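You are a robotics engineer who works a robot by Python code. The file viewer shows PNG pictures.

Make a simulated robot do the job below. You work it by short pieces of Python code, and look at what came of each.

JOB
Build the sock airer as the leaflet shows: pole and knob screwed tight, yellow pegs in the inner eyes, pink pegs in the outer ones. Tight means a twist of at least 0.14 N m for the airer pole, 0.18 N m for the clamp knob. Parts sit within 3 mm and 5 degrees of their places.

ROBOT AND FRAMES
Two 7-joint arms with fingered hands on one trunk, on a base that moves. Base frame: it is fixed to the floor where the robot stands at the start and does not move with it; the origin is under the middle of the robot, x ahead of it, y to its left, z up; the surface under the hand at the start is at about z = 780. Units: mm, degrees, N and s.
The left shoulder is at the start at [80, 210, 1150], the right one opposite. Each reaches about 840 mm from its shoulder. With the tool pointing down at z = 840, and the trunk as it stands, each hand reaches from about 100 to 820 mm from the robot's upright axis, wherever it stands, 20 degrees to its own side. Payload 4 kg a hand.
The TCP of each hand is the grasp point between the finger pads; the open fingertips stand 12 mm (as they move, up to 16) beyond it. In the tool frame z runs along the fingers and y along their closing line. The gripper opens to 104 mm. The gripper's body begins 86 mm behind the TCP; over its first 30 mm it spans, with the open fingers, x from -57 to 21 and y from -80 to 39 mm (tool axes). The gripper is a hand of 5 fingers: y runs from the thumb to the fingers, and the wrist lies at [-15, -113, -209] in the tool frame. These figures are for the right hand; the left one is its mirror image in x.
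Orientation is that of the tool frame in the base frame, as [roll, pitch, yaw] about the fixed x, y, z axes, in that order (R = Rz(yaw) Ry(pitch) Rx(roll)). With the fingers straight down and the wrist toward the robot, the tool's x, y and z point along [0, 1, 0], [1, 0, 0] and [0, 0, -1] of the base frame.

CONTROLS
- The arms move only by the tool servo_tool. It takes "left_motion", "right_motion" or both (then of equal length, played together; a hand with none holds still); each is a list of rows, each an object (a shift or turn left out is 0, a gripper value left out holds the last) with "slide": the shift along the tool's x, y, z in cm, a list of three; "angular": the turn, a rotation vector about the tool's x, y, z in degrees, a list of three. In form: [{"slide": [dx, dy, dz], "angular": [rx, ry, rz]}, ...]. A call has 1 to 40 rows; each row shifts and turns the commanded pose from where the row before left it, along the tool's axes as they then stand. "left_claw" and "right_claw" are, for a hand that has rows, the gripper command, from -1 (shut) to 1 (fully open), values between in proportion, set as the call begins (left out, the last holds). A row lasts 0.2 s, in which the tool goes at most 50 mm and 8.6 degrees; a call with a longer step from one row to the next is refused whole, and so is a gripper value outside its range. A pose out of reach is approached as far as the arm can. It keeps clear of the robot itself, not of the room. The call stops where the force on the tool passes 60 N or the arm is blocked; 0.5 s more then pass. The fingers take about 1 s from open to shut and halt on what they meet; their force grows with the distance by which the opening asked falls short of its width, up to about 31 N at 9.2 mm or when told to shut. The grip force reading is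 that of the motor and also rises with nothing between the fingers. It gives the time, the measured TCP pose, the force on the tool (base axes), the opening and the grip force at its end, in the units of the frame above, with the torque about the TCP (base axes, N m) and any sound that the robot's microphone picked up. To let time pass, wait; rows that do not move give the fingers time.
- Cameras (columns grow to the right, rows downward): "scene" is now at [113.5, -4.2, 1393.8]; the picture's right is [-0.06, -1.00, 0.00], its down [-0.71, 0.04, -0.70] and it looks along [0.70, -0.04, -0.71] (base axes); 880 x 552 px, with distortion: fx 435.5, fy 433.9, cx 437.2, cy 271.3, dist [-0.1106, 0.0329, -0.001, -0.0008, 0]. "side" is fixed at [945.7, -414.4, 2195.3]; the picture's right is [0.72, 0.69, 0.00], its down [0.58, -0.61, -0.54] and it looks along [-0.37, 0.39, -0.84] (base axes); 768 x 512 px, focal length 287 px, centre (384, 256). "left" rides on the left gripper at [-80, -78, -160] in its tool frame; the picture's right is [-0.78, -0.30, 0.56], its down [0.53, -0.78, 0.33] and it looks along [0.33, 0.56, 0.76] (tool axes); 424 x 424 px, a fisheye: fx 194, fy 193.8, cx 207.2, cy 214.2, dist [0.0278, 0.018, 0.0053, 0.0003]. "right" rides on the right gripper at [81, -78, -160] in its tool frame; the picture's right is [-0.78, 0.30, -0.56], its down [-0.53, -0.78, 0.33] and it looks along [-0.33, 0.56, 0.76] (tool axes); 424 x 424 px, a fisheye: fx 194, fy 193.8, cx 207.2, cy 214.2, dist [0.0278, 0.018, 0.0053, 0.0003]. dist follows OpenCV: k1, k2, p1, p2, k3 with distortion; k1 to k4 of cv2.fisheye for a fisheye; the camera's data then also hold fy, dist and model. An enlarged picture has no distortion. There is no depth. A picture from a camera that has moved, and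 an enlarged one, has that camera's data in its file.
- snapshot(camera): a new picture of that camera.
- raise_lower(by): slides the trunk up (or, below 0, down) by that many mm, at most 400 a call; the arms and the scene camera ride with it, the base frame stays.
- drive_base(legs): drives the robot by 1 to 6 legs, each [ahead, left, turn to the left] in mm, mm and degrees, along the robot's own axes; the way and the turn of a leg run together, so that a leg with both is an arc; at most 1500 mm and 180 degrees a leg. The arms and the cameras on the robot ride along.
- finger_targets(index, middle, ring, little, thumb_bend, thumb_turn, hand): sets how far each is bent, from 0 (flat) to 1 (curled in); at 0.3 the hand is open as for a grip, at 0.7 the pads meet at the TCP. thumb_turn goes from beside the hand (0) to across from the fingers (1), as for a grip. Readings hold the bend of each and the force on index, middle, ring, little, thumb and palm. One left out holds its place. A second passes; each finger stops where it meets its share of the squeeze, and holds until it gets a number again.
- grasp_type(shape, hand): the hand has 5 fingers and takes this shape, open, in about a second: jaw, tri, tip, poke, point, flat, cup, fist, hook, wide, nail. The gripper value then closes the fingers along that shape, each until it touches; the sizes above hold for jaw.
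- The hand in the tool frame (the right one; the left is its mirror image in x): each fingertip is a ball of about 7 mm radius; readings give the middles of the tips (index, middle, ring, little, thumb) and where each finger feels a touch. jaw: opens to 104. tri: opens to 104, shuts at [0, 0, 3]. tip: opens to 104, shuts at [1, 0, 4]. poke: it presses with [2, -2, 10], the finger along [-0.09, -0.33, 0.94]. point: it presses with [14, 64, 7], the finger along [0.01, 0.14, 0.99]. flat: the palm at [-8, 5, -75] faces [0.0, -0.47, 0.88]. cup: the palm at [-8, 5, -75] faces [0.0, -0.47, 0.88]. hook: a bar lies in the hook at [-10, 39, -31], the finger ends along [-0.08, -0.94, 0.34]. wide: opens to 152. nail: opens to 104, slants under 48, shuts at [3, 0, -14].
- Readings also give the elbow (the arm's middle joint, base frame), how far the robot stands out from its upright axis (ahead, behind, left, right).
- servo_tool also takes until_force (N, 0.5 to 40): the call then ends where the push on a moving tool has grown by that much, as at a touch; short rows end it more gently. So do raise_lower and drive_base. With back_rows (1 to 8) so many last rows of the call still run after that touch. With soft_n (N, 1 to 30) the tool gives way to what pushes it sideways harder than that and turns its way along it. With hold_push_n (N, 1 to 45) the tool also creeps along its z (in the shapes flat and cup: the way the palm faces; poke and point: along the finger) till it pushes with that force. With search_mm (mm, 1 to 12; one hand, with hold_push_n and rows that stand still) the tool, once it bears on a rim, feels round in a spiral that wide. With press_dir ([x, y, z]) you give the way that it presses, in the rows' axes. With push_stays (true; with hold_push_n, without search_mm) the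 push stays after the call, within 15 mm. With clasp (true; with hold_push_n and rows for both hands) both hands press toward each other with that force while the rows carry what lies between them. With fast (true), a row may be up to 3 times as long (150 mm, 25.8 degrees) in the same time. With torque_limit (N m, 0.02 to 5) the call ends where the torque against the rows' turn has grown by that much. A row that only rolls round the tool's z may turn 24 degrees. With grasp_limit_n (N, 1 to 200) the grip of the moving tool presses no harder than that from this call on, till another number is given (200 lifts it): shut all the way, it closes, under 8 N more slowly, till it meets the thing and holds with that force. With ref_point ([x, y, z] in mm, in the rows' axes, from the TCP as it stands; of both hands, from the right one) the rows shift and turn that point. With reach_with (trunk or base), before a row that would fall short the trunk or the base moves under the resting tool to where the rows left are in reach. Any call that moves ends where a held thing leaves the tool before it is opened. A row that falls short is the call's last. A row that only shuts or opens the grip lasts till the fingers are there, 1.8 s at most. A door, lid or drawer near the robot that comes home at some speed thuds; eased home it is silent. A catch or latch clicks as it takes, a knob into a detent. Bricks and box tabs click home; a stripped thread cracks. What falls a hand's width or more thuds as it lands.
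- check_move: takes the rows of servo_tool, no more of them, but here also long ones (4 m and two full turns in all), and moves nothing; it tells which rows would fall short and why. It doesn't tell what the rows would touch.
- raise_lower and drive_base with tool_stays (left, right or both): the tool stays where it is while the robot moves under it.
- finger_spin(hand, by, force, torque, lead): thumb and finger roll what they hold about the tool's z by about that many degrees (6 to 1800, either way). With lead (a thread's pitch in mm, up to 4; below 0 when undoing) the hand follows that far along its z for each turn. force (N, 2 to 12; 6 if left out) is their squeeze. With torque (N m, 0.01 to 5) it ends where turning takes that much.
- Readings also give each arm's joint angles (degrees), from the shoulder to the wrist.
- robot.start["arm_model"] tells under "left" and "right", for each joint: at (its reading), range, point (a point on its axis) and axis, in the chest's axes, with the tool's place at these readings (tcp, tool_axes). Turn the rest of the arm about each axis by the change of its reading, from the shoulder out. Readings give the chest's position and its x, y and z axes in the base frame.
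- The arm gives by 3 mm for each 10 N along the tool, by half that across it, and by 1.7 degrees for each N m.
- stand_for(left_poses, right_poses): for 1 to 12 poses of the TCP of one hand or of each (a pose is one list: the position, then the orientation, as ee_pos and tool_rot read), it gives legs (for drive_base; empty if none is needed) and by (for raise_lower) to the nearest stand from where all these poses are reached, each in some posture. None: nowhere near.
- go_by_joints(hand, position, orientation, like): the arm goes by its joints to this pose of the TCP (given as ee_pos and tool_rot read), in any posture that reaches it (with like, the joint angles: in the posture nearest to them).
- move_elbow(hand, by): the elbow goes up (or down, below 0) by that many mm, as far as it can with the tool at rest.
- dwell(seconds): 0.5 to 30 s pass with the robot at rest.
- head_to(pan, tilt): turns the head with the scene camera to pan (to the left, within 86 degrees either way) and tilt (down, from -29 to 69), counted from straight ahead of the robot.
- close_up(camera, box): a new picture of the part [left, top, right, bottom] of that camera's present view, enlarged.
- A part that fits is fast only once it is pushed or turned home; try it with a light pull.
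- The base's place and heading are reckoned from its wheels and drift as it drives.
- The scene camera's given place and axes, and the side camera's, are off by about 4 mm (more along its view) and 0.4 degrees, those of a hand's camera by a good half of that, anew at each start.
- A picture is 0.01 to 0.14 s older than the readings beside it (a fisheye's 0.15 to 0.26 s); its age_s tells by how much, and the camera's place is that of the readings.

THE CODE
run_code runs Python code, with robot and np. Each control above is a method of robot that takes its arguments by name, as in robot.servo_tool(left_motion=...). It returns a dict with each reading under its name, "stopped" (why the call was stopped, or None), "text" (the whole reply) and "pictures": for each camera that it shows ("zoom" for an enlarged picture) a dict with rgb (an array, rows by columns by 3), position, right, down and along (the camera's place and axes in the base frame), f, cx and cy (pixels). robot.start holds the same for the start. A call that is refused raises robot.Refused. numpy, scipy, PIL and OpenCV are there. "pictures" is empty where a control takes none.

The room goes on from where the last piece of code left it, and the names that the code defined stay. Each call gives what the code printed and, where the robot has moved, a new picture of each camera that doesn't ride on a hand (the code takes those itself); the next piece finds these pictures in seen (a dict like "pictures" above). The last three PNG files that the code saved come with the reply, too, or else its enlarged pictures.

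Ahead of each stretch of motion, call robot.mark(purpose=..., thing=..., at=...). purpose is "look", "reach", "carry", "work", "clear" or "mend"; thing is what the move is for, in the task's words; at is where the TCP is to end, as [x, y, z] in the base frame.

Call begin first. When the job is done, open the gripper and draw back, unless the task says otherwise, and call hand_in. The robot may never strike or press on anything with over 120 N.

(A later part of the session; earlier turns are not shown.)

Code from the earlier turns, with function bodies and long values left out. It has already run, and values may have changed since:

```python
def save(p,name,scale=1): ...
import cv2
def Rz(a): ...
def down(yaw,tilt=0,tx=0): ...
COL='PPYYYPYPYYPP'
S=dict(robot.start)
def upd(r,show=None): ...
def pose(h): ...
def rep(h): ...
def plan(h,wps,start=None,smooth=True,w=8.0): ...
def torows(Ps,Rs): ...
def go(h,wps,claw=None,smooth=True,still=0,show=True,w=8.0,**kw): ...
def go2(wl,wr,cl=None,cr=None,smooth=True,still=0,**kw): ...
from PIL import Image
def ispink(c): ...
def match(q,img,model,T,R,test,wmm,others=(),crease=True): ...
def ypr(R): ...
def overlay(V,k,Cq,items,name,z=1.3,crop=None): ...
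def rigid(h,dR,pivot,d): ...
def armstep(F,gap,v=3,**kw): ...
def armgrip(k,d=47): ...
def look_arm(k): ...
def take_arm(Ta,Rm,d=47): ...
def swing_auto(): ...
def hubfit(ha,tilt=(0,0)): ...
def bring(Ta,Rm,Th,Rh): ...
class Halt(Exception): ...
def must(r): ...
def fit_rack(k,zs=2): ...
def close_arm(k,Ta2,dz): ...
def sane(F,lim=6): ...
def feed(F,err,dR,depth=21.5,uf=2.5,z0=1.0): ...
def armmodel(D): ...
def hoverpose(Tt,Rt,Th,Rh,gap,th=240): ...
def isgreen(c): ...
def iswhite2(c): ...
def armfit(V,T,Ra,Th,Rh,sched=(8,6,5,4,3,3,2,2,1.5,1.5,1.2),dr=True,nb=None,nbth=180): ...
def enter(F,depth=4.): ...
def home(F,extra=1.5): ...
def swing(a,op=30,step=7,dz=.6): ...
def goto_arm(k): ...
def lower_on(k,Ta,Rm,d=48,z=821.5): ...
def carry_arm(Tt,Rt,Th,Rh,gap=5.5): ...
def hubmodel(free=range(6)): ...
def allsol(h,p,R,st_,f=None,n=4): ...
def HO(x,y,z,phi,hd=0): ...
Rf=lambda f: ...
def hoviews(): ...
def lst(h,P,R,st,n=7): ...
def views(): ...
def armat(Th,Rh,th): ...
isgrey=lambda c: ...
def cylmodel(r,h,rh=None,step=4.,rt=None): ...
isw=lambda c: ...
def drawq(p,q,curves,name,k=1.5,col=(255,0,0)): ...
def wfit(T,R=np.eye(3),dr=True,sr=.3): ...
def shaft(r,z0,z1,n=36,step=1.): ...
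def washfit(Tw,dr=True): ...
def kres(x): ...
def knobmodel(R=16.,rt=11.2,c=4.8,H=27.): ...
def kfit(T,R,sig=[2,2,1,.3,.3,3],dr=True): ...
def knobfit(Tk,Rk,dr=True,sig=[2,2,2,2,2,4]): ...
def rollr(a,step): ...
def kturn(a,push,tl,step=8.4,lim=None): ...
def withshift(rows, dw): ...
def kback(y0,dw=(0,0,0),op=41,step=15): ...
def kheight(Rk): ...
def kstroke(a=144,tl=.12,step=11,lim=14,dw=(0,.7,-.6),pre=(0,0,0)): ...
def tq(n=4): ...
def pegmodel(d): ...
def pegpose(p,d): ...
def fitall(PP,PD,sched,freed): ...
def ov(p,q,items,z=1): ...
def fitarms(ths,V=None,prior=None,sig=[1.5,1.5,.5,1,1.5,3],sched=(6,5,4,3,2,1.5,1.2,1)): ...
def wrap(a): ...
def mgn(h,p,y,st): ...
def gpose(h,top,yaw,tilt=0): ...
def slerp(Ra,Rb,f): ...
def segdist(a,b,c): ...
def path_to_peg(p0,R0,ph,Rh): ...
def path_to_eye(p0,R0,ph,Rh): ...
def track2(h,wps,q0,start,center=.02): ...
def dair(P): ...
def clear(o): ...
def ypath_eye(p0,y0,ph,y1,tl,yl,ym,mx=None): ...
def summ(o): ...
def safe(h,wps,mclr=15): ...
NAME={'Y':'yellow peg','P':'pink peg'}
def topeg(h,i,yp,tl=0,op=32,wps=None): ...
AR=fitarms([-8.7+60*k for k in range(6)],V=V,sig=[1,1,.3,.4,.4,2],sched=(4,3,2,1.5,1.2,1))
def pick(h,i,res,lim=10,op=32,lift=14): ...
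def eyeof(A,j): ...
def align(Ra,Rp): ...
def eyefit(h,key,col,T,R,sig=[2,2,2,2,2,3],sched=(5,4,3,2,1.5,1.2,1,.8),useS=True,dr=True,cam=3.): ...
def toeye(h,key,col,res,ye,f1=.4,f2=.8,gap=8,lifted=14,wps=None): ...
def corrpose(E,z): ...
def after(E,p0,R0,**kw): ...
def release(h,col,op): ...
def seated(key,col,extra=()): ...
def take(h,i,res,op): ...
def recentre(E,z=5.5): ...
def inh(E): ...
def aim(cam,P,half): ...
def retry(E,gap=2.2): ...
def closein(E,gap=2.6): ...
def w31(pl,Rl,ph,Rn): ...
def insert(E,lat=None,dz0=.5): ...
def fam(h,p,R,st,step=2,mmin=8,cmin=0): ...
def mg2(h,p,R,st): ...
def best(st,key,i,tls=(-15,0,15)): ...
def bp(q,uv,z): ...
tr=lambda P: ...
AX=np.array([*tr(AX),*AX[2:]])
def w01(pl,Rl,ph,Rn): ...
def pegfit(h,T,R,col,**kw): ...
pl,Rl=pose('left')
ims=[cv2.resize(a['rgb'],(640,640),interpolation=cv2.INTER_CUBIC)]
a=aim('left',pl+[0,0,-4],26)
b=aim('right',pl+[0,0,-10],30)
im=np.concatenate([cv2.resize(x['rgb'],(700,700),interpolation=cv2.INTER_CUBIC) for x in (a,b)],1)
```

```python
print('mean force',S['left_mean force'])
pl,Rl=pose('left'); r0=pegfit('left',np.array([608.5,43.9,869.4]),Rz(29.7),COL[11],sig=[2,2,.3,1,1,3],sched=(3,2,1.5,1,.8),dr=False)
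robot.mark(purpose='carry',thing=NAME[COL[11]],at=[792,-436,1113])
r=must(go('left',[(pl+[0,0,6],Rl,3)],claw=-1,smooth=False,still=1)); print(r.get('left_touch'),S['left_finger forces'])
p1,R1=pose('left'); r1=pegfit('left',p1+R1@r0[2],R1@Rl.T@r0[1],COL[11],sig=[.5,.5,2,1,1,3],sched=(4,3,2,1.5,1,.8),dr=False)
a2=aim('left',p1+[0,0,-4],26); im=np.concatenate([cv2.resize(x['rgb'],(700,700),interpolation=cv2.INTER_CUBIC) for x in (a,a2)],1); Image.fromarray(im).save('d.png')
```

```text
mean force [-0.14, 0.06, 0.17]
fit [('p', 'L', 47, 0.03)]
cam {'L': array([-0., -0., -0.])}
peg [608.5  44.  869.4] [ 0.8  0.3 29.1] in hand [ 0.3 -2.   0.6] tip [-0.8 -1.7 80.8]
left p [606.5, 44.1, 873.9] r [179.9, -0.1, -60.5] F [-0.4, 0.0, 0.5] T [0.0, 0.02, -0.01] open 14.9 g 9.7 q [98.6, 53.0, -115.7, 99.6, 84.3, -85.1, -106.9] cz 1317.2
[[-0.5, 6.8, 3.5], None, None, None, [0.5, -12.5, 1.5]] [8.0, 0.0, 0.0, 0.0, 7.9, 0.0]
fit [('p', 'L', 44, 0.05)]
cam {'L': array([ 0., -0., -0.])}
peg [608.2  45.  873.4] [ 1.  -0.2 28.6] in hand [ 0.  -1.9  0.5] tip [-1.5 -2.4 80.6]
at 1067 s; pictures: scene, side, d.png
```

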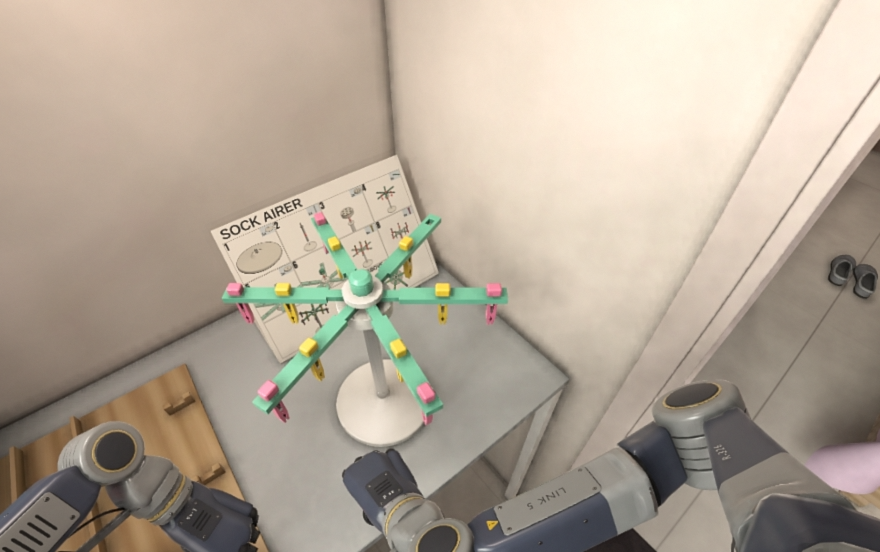

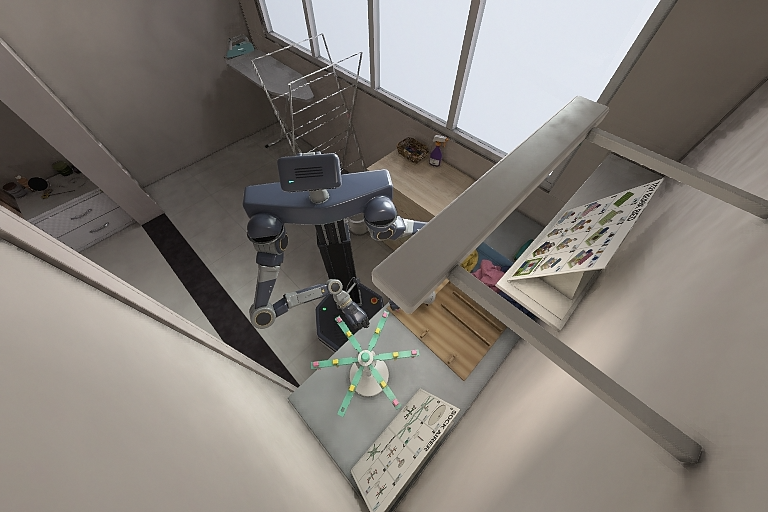

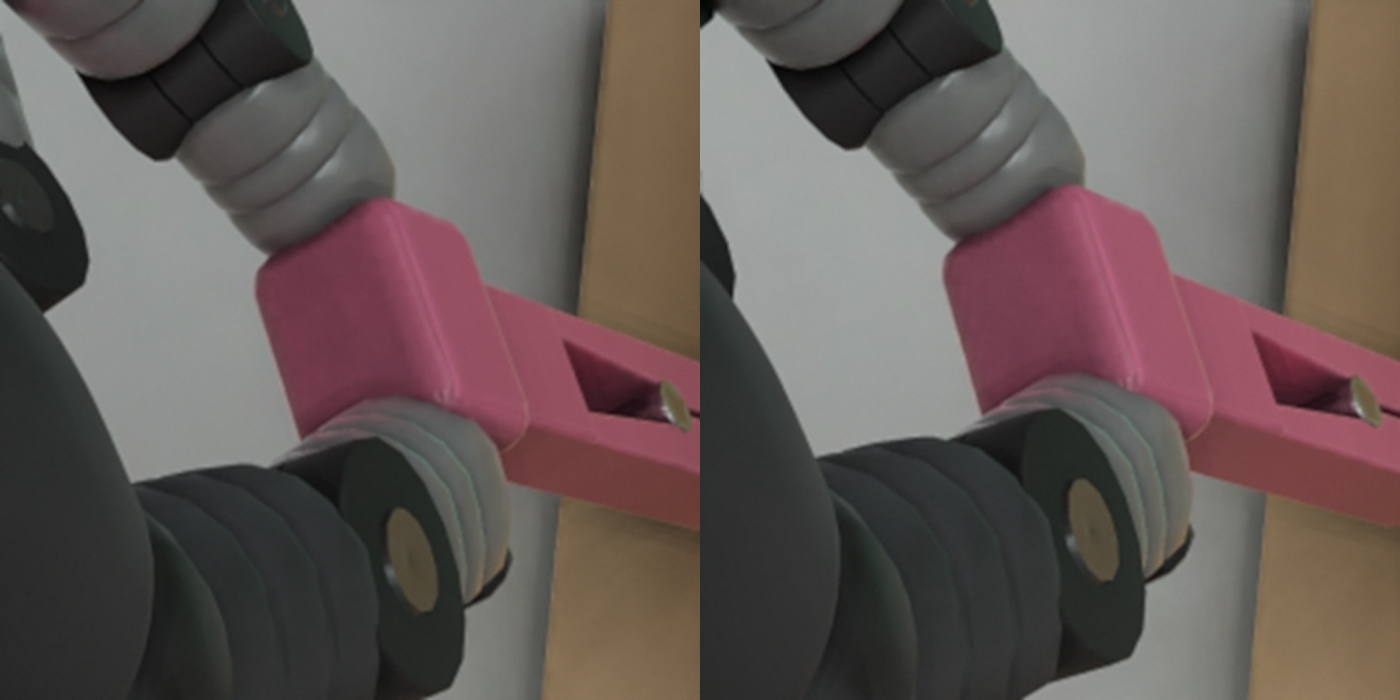

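```python
r=upd(robot.dwell(seconds=1.5)); print(r.get('left_touch'),S['left_finger forces'],S['left_opening'],S['left_fingertips'])
p1,R1=pose('left'); a3=aim('left',p1+[0,0,-4],26)
im=np.concatenate([cv2.resize(x['rgb'],(700,700),interpolation=cv2.INTER_CUBIC) for x in (a2,a3)],1); Image.fromarray(im).save('d.png')
g=lambda x:cv2.cvtColor(cv2.resize(x['rgb'],(700,700),interpolation=cv2.INTER_CUBIC),cv2.COLOR_RGB2GRAY).astype(np.float32)
def shift(A,B,box):
    x0,y0,x1,y1=box; m=cv2.matchTemplate(B,A[y0:y1,x0:x1],cv2.TM_CCOEFF_NORMED); _,mx,_,l=cv2.minMaxLoc(m); return l[0]-x0,l[1]-y0,round(mx,3)
for nm,box in (('thumb',(330,440,450,620)),('index',(90,30,300,170)),('peg',(400,200,680,400))): print(nm,shift(g(a),g(a2),box),shift(g(a2),g(a3),box))
```

```text
[[-1.1, 7.1, 3.3], None, None, None, [-1.0, -13.1, 2.1]] [8.1, 0.0, 0.0, 0.0, 8.1, 0.0] 14.9 [[-0.7, 10.6, 3.6], [8.3, -2.4, -58.0], [24.9, -5.5, -65.2], [35.8, -6.2, -69.5], [-0.7, -14.8, 2.5]]
thumb (-19, -29, 0.994) (4, -3, 0.994)
index (-10, -11, 0.997) (0, 0, 0.999)
peg (3, 0, 0.87) (0, -1, 0.991)
at 1068 s; pictures: scene, side, d.png
```

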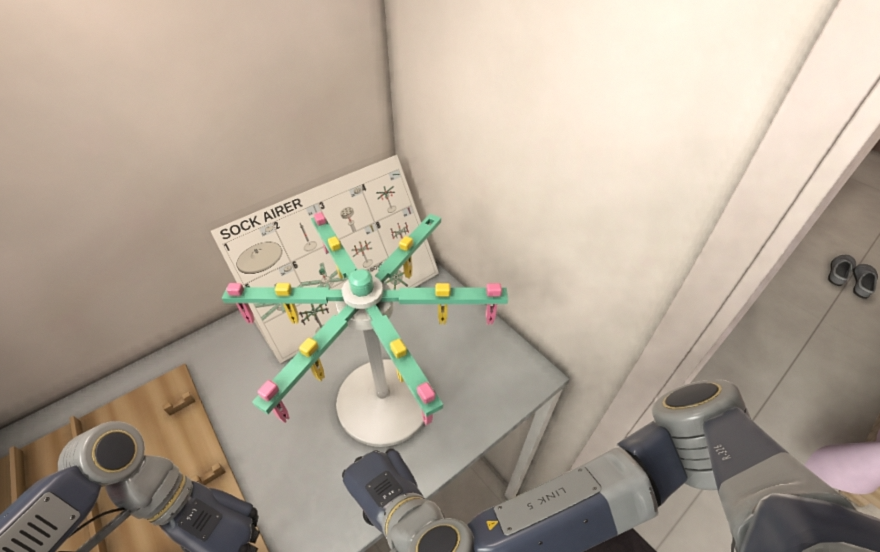

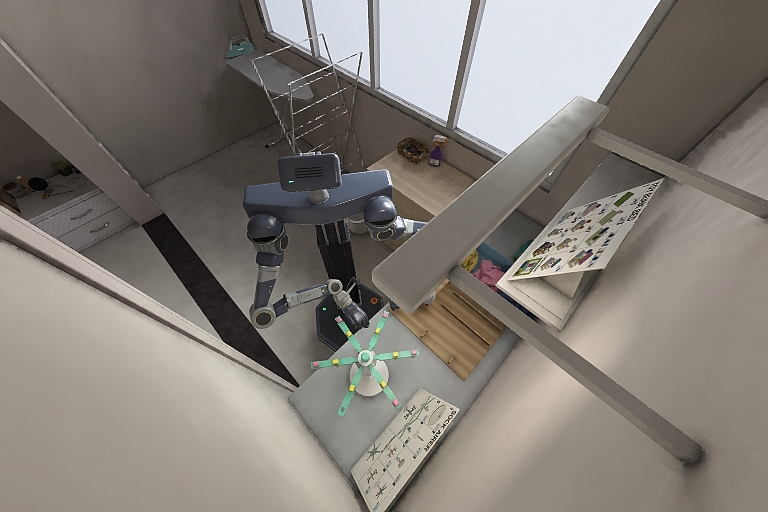

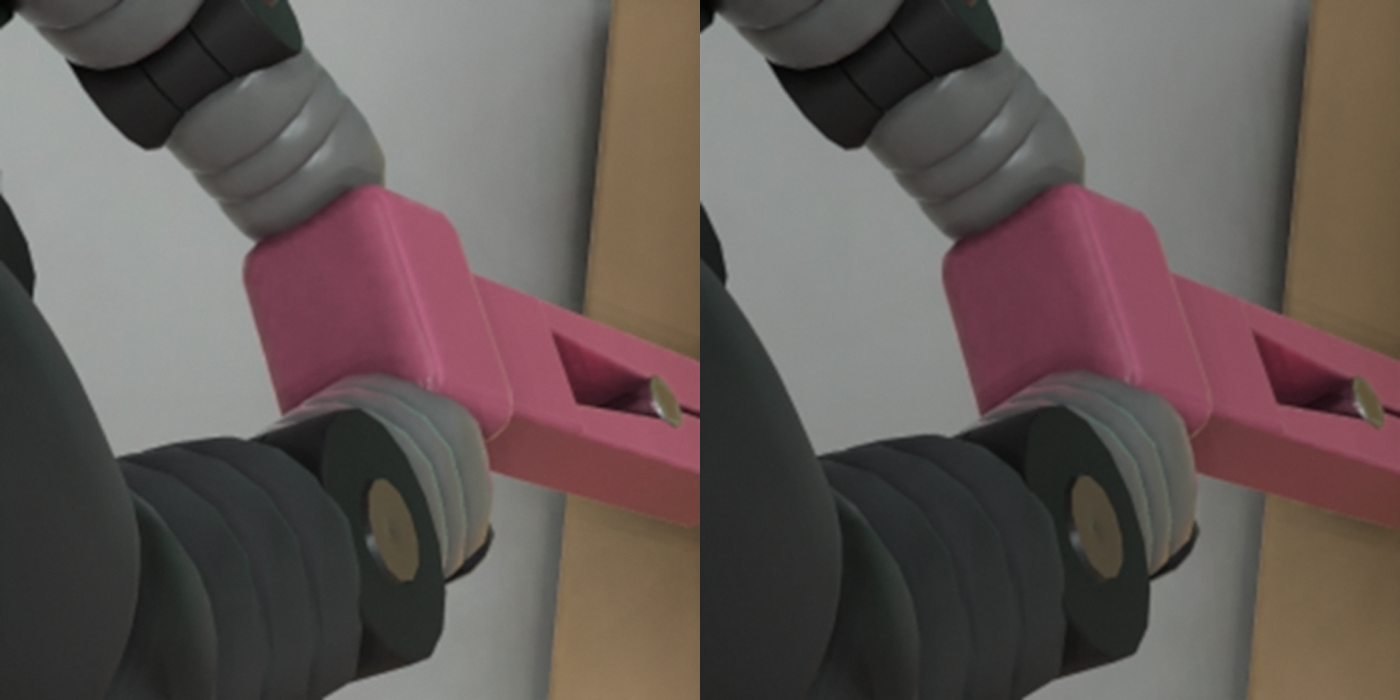

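```python
pl,Rl=pose('left'); res2=(pl+Rl@r1[2],r1[1],r1[2])
def w51(pl,Rl,ph,Rn):
    m=np.array([738,15,1222.]); top=pl+[10,4,104]; u=(m-ph)*[1,1,0]; u/=np.linalg.norm(u)
    return [(pl+[0,0,28],Rl,14),(top,Rl,30),(np.array([690,45,1100.]),slerp(Rl,Rn,.4),42),(m,slerp(Rl,Rn,.75),42),(np.array([ph[0],ph[1],1228])+u*28,Rn,42),(ph+[0,0,12],Rn,20),(ph,Rn,7)]
E0=toeye('left',(5,1),COL[11],res2,-69,lifted=0,gap=9,wps=w51)
E1=closein(E0)
```

```text
sim n32 m10 e0 clr102 q[0, 85, -52, 47, 54, -75, 5] elb[696, -60, 1276]
left p [795.5, -440.3, 1190.2] r [179.6, -0.5, 22.8] F [0.5, 0.3, 0.0] T [-0.02, 0.06, 0.0] open 15.2 g 10.3 q [5.5, 98.0, -86.2, 46.6, 86.5, -61.4, 10.0] cz 1316.8
elbow [712.3, -35.4, 1355.3] [8.1, 0.0, 0.0, 0.1, 8.1, 0.0]
fit [('p', 'L', 62, 0.06), ('p', 'L2', 72, 0.07), ('p', 'S', 88, 0.06), ('p', 'S2', 57, 0.03), ('a', 'L', 62, 0.09), ('a', 'L2', 64, 0.09), ('a', 'S', 71, 0.05), ('a', 'S2', 84, 0.04)]
cam {'L': array([-0.3,  0.4,  0.6]), 'L2': array([-0.1,  0.3,  0.5]), 'S': array([-0. ,  0.2, -0.1]), 'S2': array([ 0.1,  0.2, -0.1])}
tip-eye (long,short,up) [ 4.4 -0.2 13.9] at eye level [ 4.4 -0.2] peg rel [-0.5 -4.1 -1.4] head gap 80.1 sd [0.6 0.5 0.6]
fit [('p', 'L', 64, 0.08), ('p', 'L2', 76, 0.05), ('p', 'S', 91, 0.06), ('p', 'S2', 63, 0.02), ('a', 'L', 65, 0.06), ('a', 'L2', 68, 0.08), ('a', 'S', 63, 0.05), ('a', 'S2', 70, 0.05)]
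cam {'L': array([-0.8, -0.6,  1.8]), 'L2': array([-0.5, -0.8,  1.3]), 'S': array([-0. ,  0.2, -0.1]), 'S2': array([ 0.1,  0.2, -0. ])}
tip-eye (long,short,up) [1.1 0.5 3.4] at eye level [1.1 0.5] peg rel [ 0.5 -1.2  2.3] head gap 69.6 sd [0.6 0.5 0.6]
at 1078 s; pictures: scene, side, a.png
```

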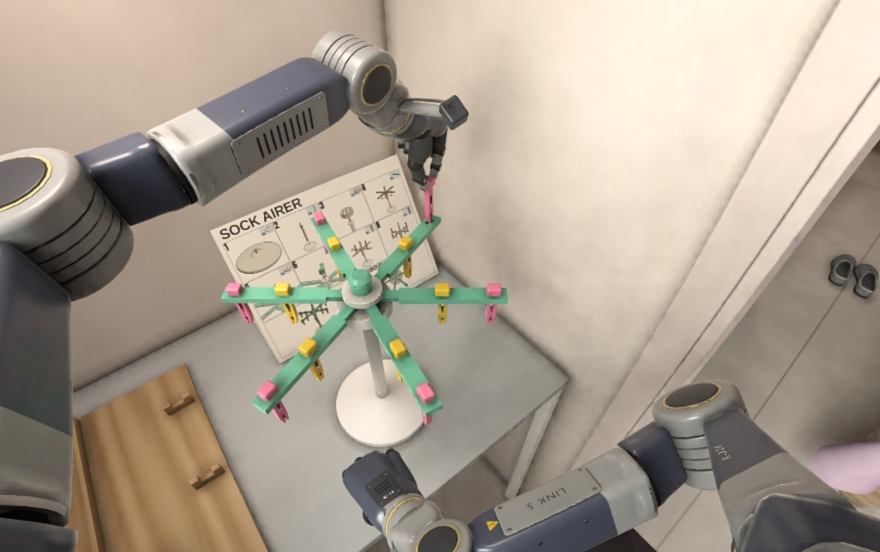

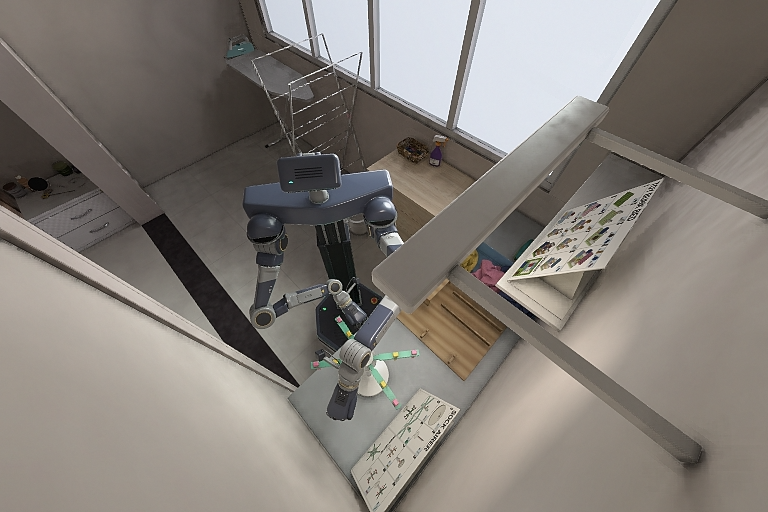

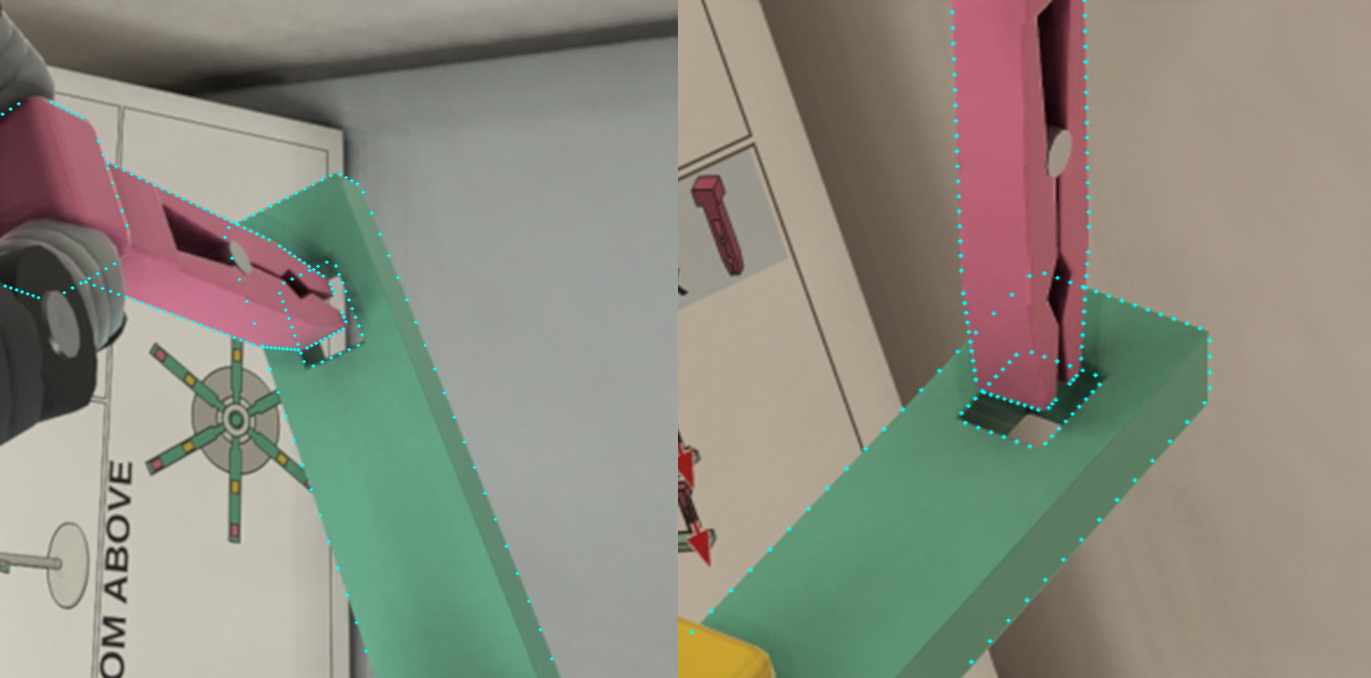

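```python
E2=insert(E1); print(S['left_elbow'])
```

```text
STOPPED: stopped in row 25 (left hand): the force on the tool changed by as much as was asked; the commanded pose now lies on the row's line, as far along as the tool got
left p [794.8, -439.1, 1109.0] r [175.2, -0.5, 22.0] F [0.3, 0.2, 0.9] T [0.06, 0.01, 0.0] open 14.3 g 10.4 q [10.1, 90.2, -91.4, 55.0, 80.2, -48.3, 15.7] cz 1314.6
[7.9, 0.0, 0.0, 0.1, 8.2, 0.1] [[-1.1, 7.5, 3.3], None, None, None, [-2.1, -13.2, 2.4]] []
fit [('p', 'L', 53, 0.08), ('p', 'L2', 62, 0.07), ('p', 'S', 66, 0.08), ('p', 'S2', 33, 0.06), ('a', 'L', 47, 0.06), ('a', 'L2', 41, 0.1), ('a', 'S', 75, 0.08), ('a', 'S2', 47, 0.04)]
cam {'L': array([ 0.9, -0.6,  1. ]), 'L2': array([ 1.3, -0.8,  0.6]), 'S': array([-0. ,  0.1, -0. ]), 'S2': array([0.1, 0. , 0.1])}
tip-eye (long,short,up) [ -1.7   0.3 -66.3] at eye level [-0.9 -0.2] peg rel [0.5 0.6 2.1] head gap -0.1 sd [0.7 0.6 0.8]
[722.6, -11.8, 1314.1]
at 1083 s; pictures: scene, side, a.png
```

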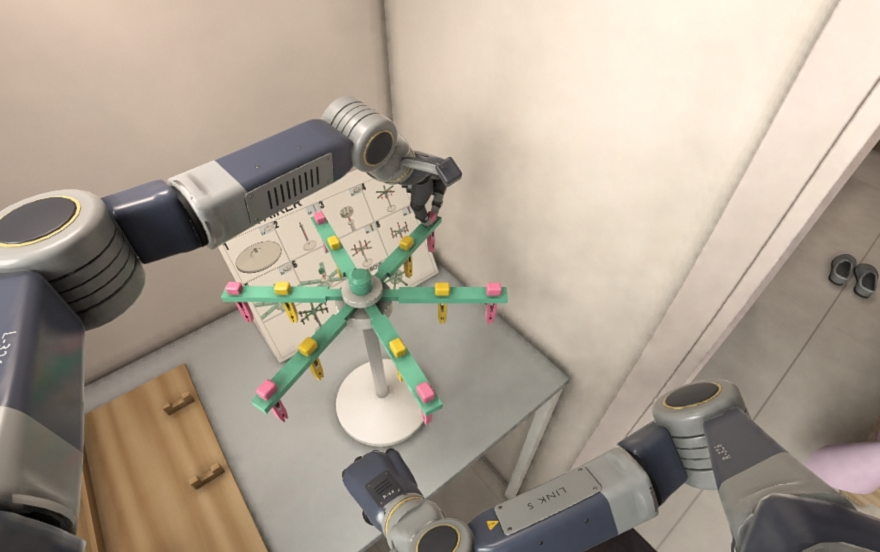

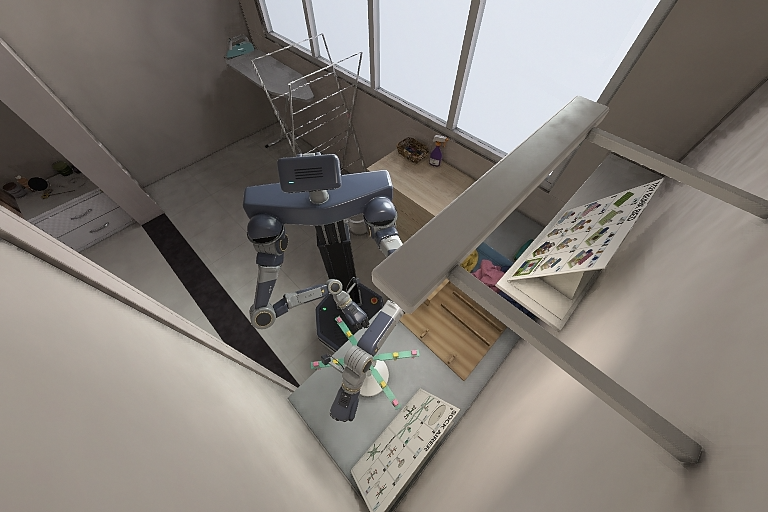

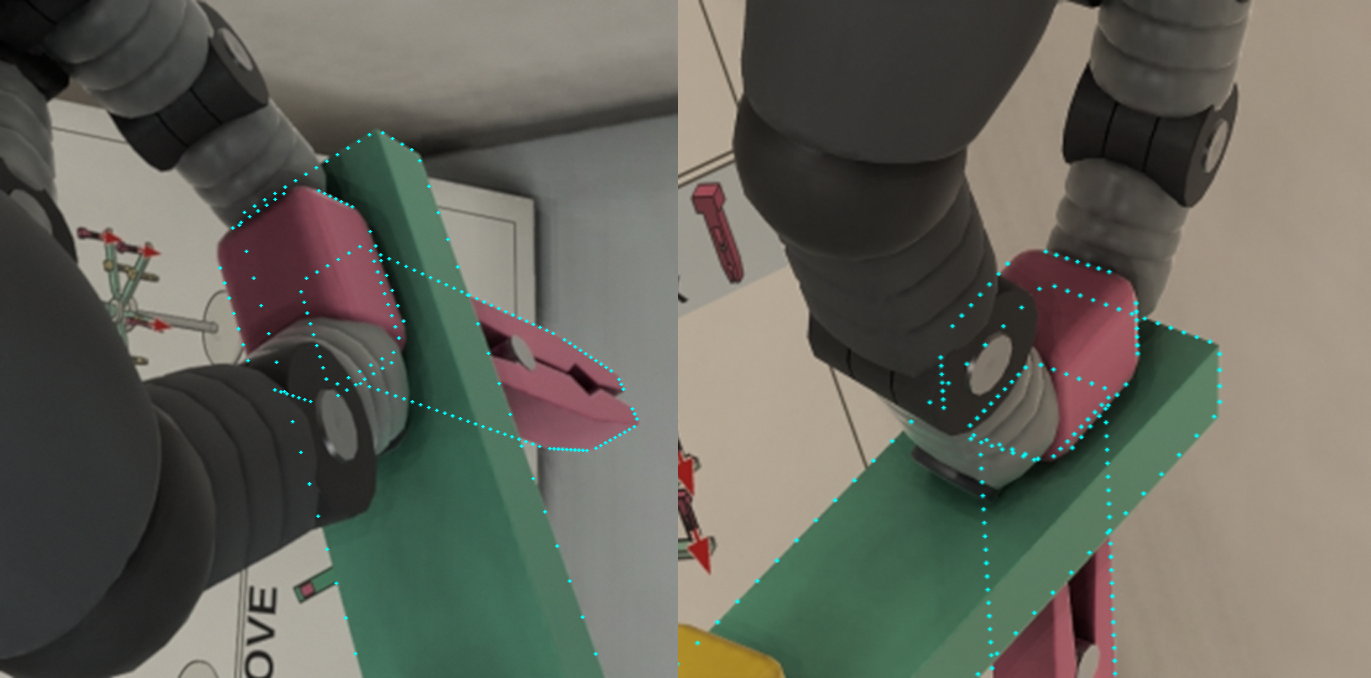

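```python
pl,Rl=pose('left'); pr,Rr=pose('right')
def wls(p0,R0): return [(p0+[0,10,55],R0,28),(np.array([790,-60,1195.]),down(-72),45),(np.array([760,120,1120.]),down(-72),40)]
wr=[(np.array([470,-150,850.]),down(-8,0,-12),12)]
print(summ(track2('left',wls(pl+[0,0,26],Rl),S['left_joint angles'],(pl+[0,0,26],Rl))))
o=track2('right',wr,S['right_joint angles'],(pr,Rr)); print(summ(o)); t=robot.check_move(right_motion=torows(*plan('right',wr)))['text']; print(t[:200])
if 'every row is in reach' in t and min(a[3][1] for a in o)>-490:
    release('left',COL[11],30)
    pl,Rl=pose('left'); wl=wls(pl,Rl); safe('left',wl)
    robot.mark(purpose='clear',thing='sock airer',at=[760,120,1120])
    r=go2(wl,wr,cl=1,cr=1); print(r['stopped'],S['left_elbow'],S['right_elbow'])
```

```text
n19 m7 e0 clr134 q[99, 55, -53, 106, 88, -104, -40] elb[529, 317, 1131]
n12 m2 e0 clr93 q[24, 41, -144, 108, -26, -83, 105] elb[306, -436, 1097]
every row is in reach
right fingertips at the last pose, as now bent (base frame): [[488.0, -152.0, 851.0], [454.0, -157.0, 896.0], [447.0, -172.0, 904.0], [442.0, -182.0, 910.0], [450.0, -147.0, 844.
sim n19 m7 e0 clr133 q[99, 55, -53, 106, 88, -104, -40] elb[529, 316, 1131]
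left p [760.0, 120.1, 1121.4] r [179.8, 0.0, 18.0] F [0.0, 0.4, -0.3] T [-0.01, 0.02, 0.03] open 96.9 g 0.0 q [106.6, 65.6, -65.6, 106.2, 97.3, -91.4, -40.9] cz 1313.9
right p [468.8, -148.7, 851.6] r [168.0, 0.2, 82.1] F [-0.1, 0.5, 0.8] T [-0.03, 0.0, 0.0] open 98.6 g 0.1 q [28.3, 38.8, -145.2, 107.8, -28.2, -81.2, 101.5] cz 1313.9
None [505.1, 355.7, 1182.9] [281.8, -434.6, 1087.0]
at 1091 s; pictures: scene, side
```

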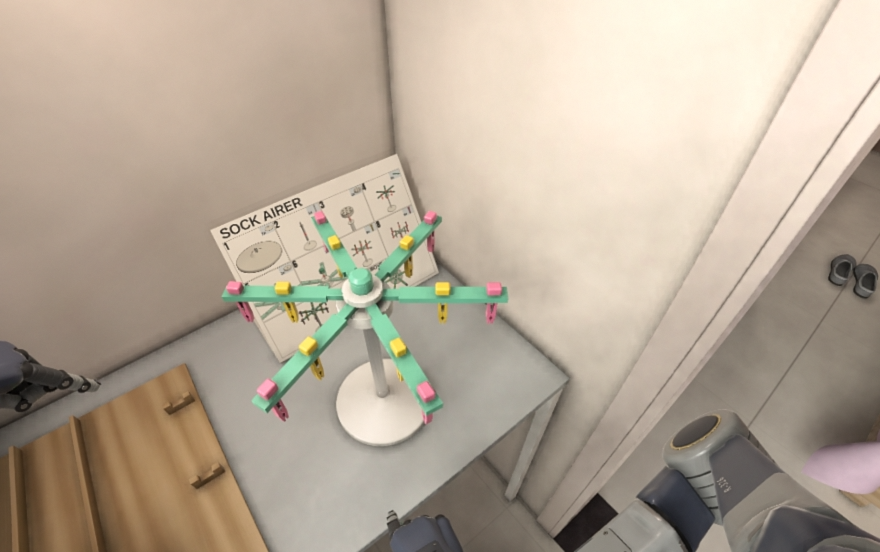

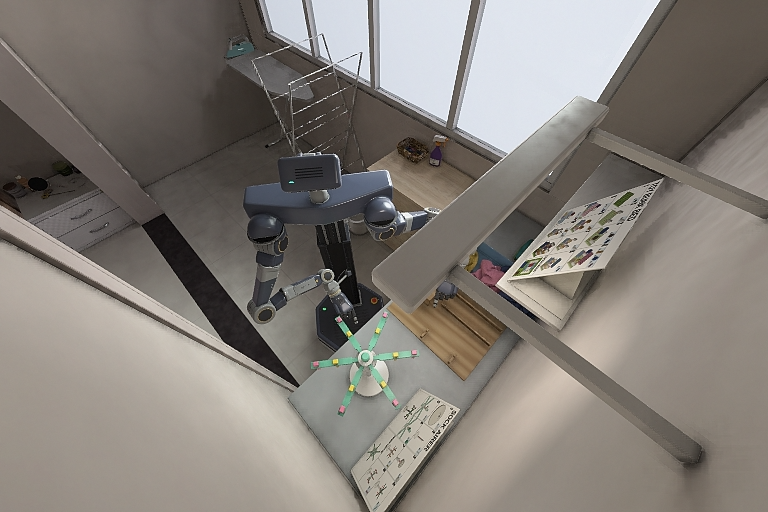

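```python
for k in range(6):
    for j,c in ((0,'Y'),(1,COL[11])): _=seated((k,j),c)
for k in range(6): print(k,ypr(AR[k][1]),round(float(np.hypot(*(eyeof(AR[k],1)[:2]-AX[:2]))),1),eyeof(AR[k],1)[2].round(1))
c=np.array([AX[0],AX[1],1090.])
save(aim('scene',c-[0,0,40],190),'e1.png',1.4)
ims=[aim('left',c,70)['rgb'],aim('right',c,70)['rgb'],aim('left',[AX[0],AX[1],815],70)['rgb']]
Image.fromarray(np.concatenate([cv2.resize(i,(560,560),interpolation=cv2.INTER_CUBIC) for i in ims],1)).save('e2.png')
save(robot.close_up(camera='side',box=[290,295,510,440])['pictures']['zoom'],'e3.png',1.5)
```

```text
seated (0, 0) [-0.2 -0.6  0.4] [ 0.2  0.1 -0.3] eye moved [-0.3 -0.8 -0.2]
seated (0, 1) [-0.3  0.   0.6] [ 0.5 -0.4 -0.4] eye moved [-0.5 -1.2 -0.5]
seated (1, 0) [-0.2 -0.1  0.6] [ 0.4 -0.1 -0. ] eye moved [ 0.1 -0.3  0.2]
seated (1, 1) [-0.  -0.5  0.7] [ 0.2  0.1 -3.2] eye moved [ 0.5 -0.9 -0.2]
seated (2, 0) [ 0.2 -0.2 -0.2] [ 0.4 -0.  -1.5] eye moved [0.1 0.1 0.1]
seated (2, 1) [-0.4  0.1 -0.1] [ 0.5 -0.1 -0.9] eye moved [ 0.2 -0.1  0.3]
seated (3, 0) [-0.1 -0.3 -1. ] [-0.  -0.3  0.4] eye moved [-0.   0.1  0. ]
seated (3, 1) [ 0.   0.  -1.3] [ 0.  -0.2 -0. ] eye moved [-0.1  0.2  0.1]
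seated (4, 0) [-0.1 -0.3  0.4] [-0.1 -0.1 -0.7] eye moved [-0.3  0.2  0. ]
seated (4, 1) [-0.3 -0.8 -0.4] [-0.1 -0.2  2. ] eye moved [-0.6  0.3  0. ]
seated (5, 0) [-1.1  0.1 -0.6] [-0.6  0.1  0.3] eye moved [-0.8 -0.3 -0.3]
seated (5, 1) [-1.2 -0.2 -0.6] [-0.4  0.2  2.3] eye moved [-1.2 -0.4 -0.3]
0 [ -0.1   0.2 171.7] 179.9 1101.5
1 [  -0.    -0.  -128.3] 180.8 1100.9
2 [ -0.4  -0.  -68.3] 180.9 1100.8
3 [-0.2  0.3 -8.2] 180.9 1101.6
4 [-0.2  0.4 51.6] 180.5 1102.0
5 [  0.4   0.3 111.7] 180.5 1101.6
at 1118 s; pictures: e1.png, e2.png, e3.png
```

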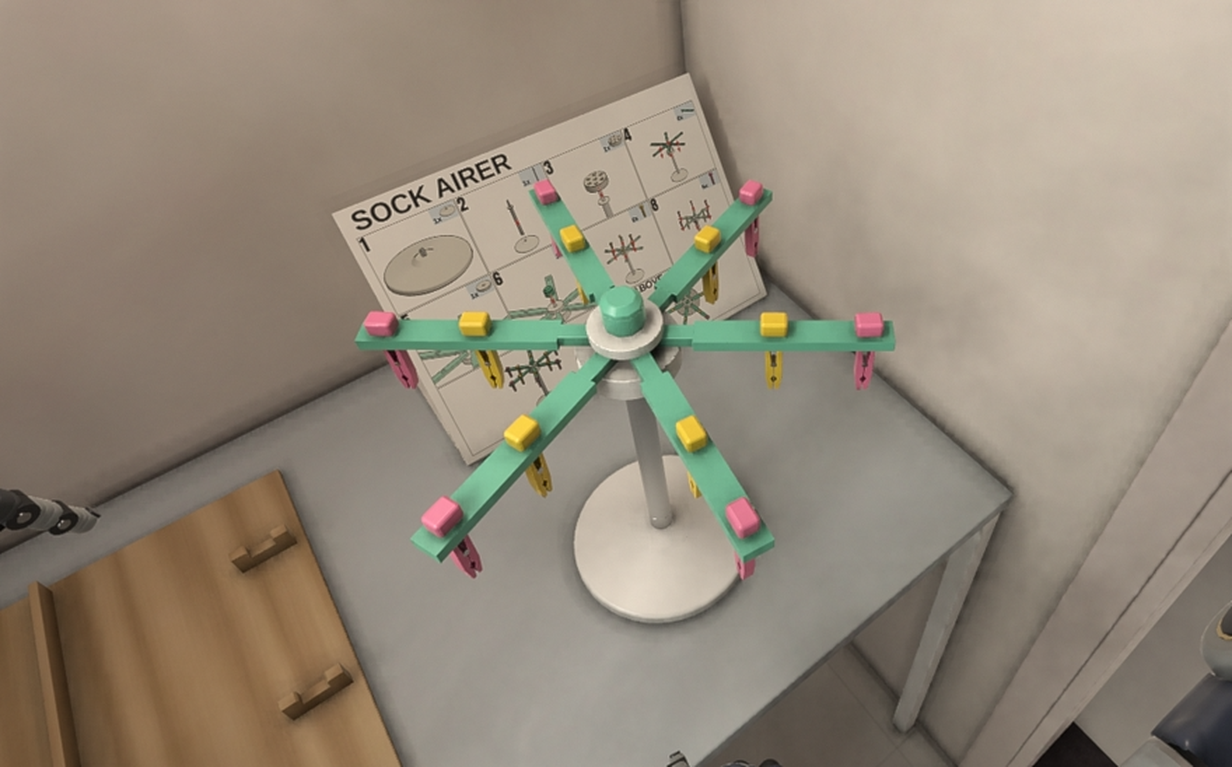

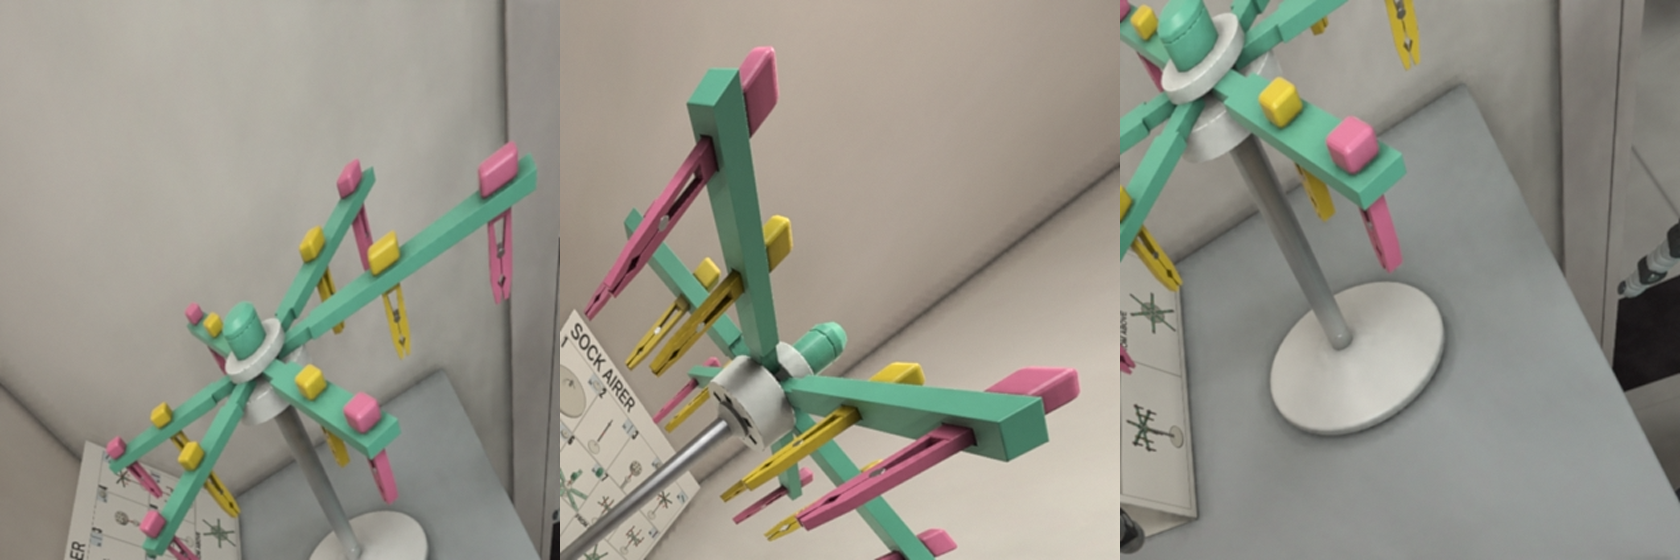

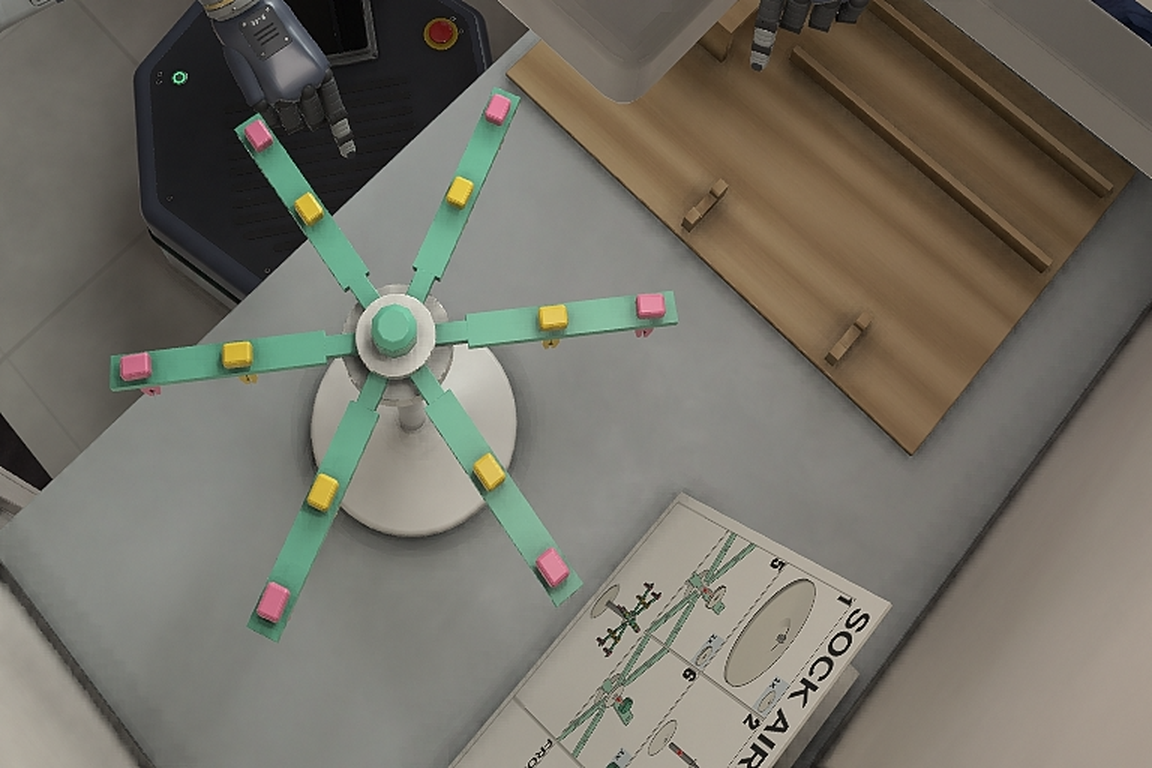

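Request:
hand_in()

```text
Handed in.
```

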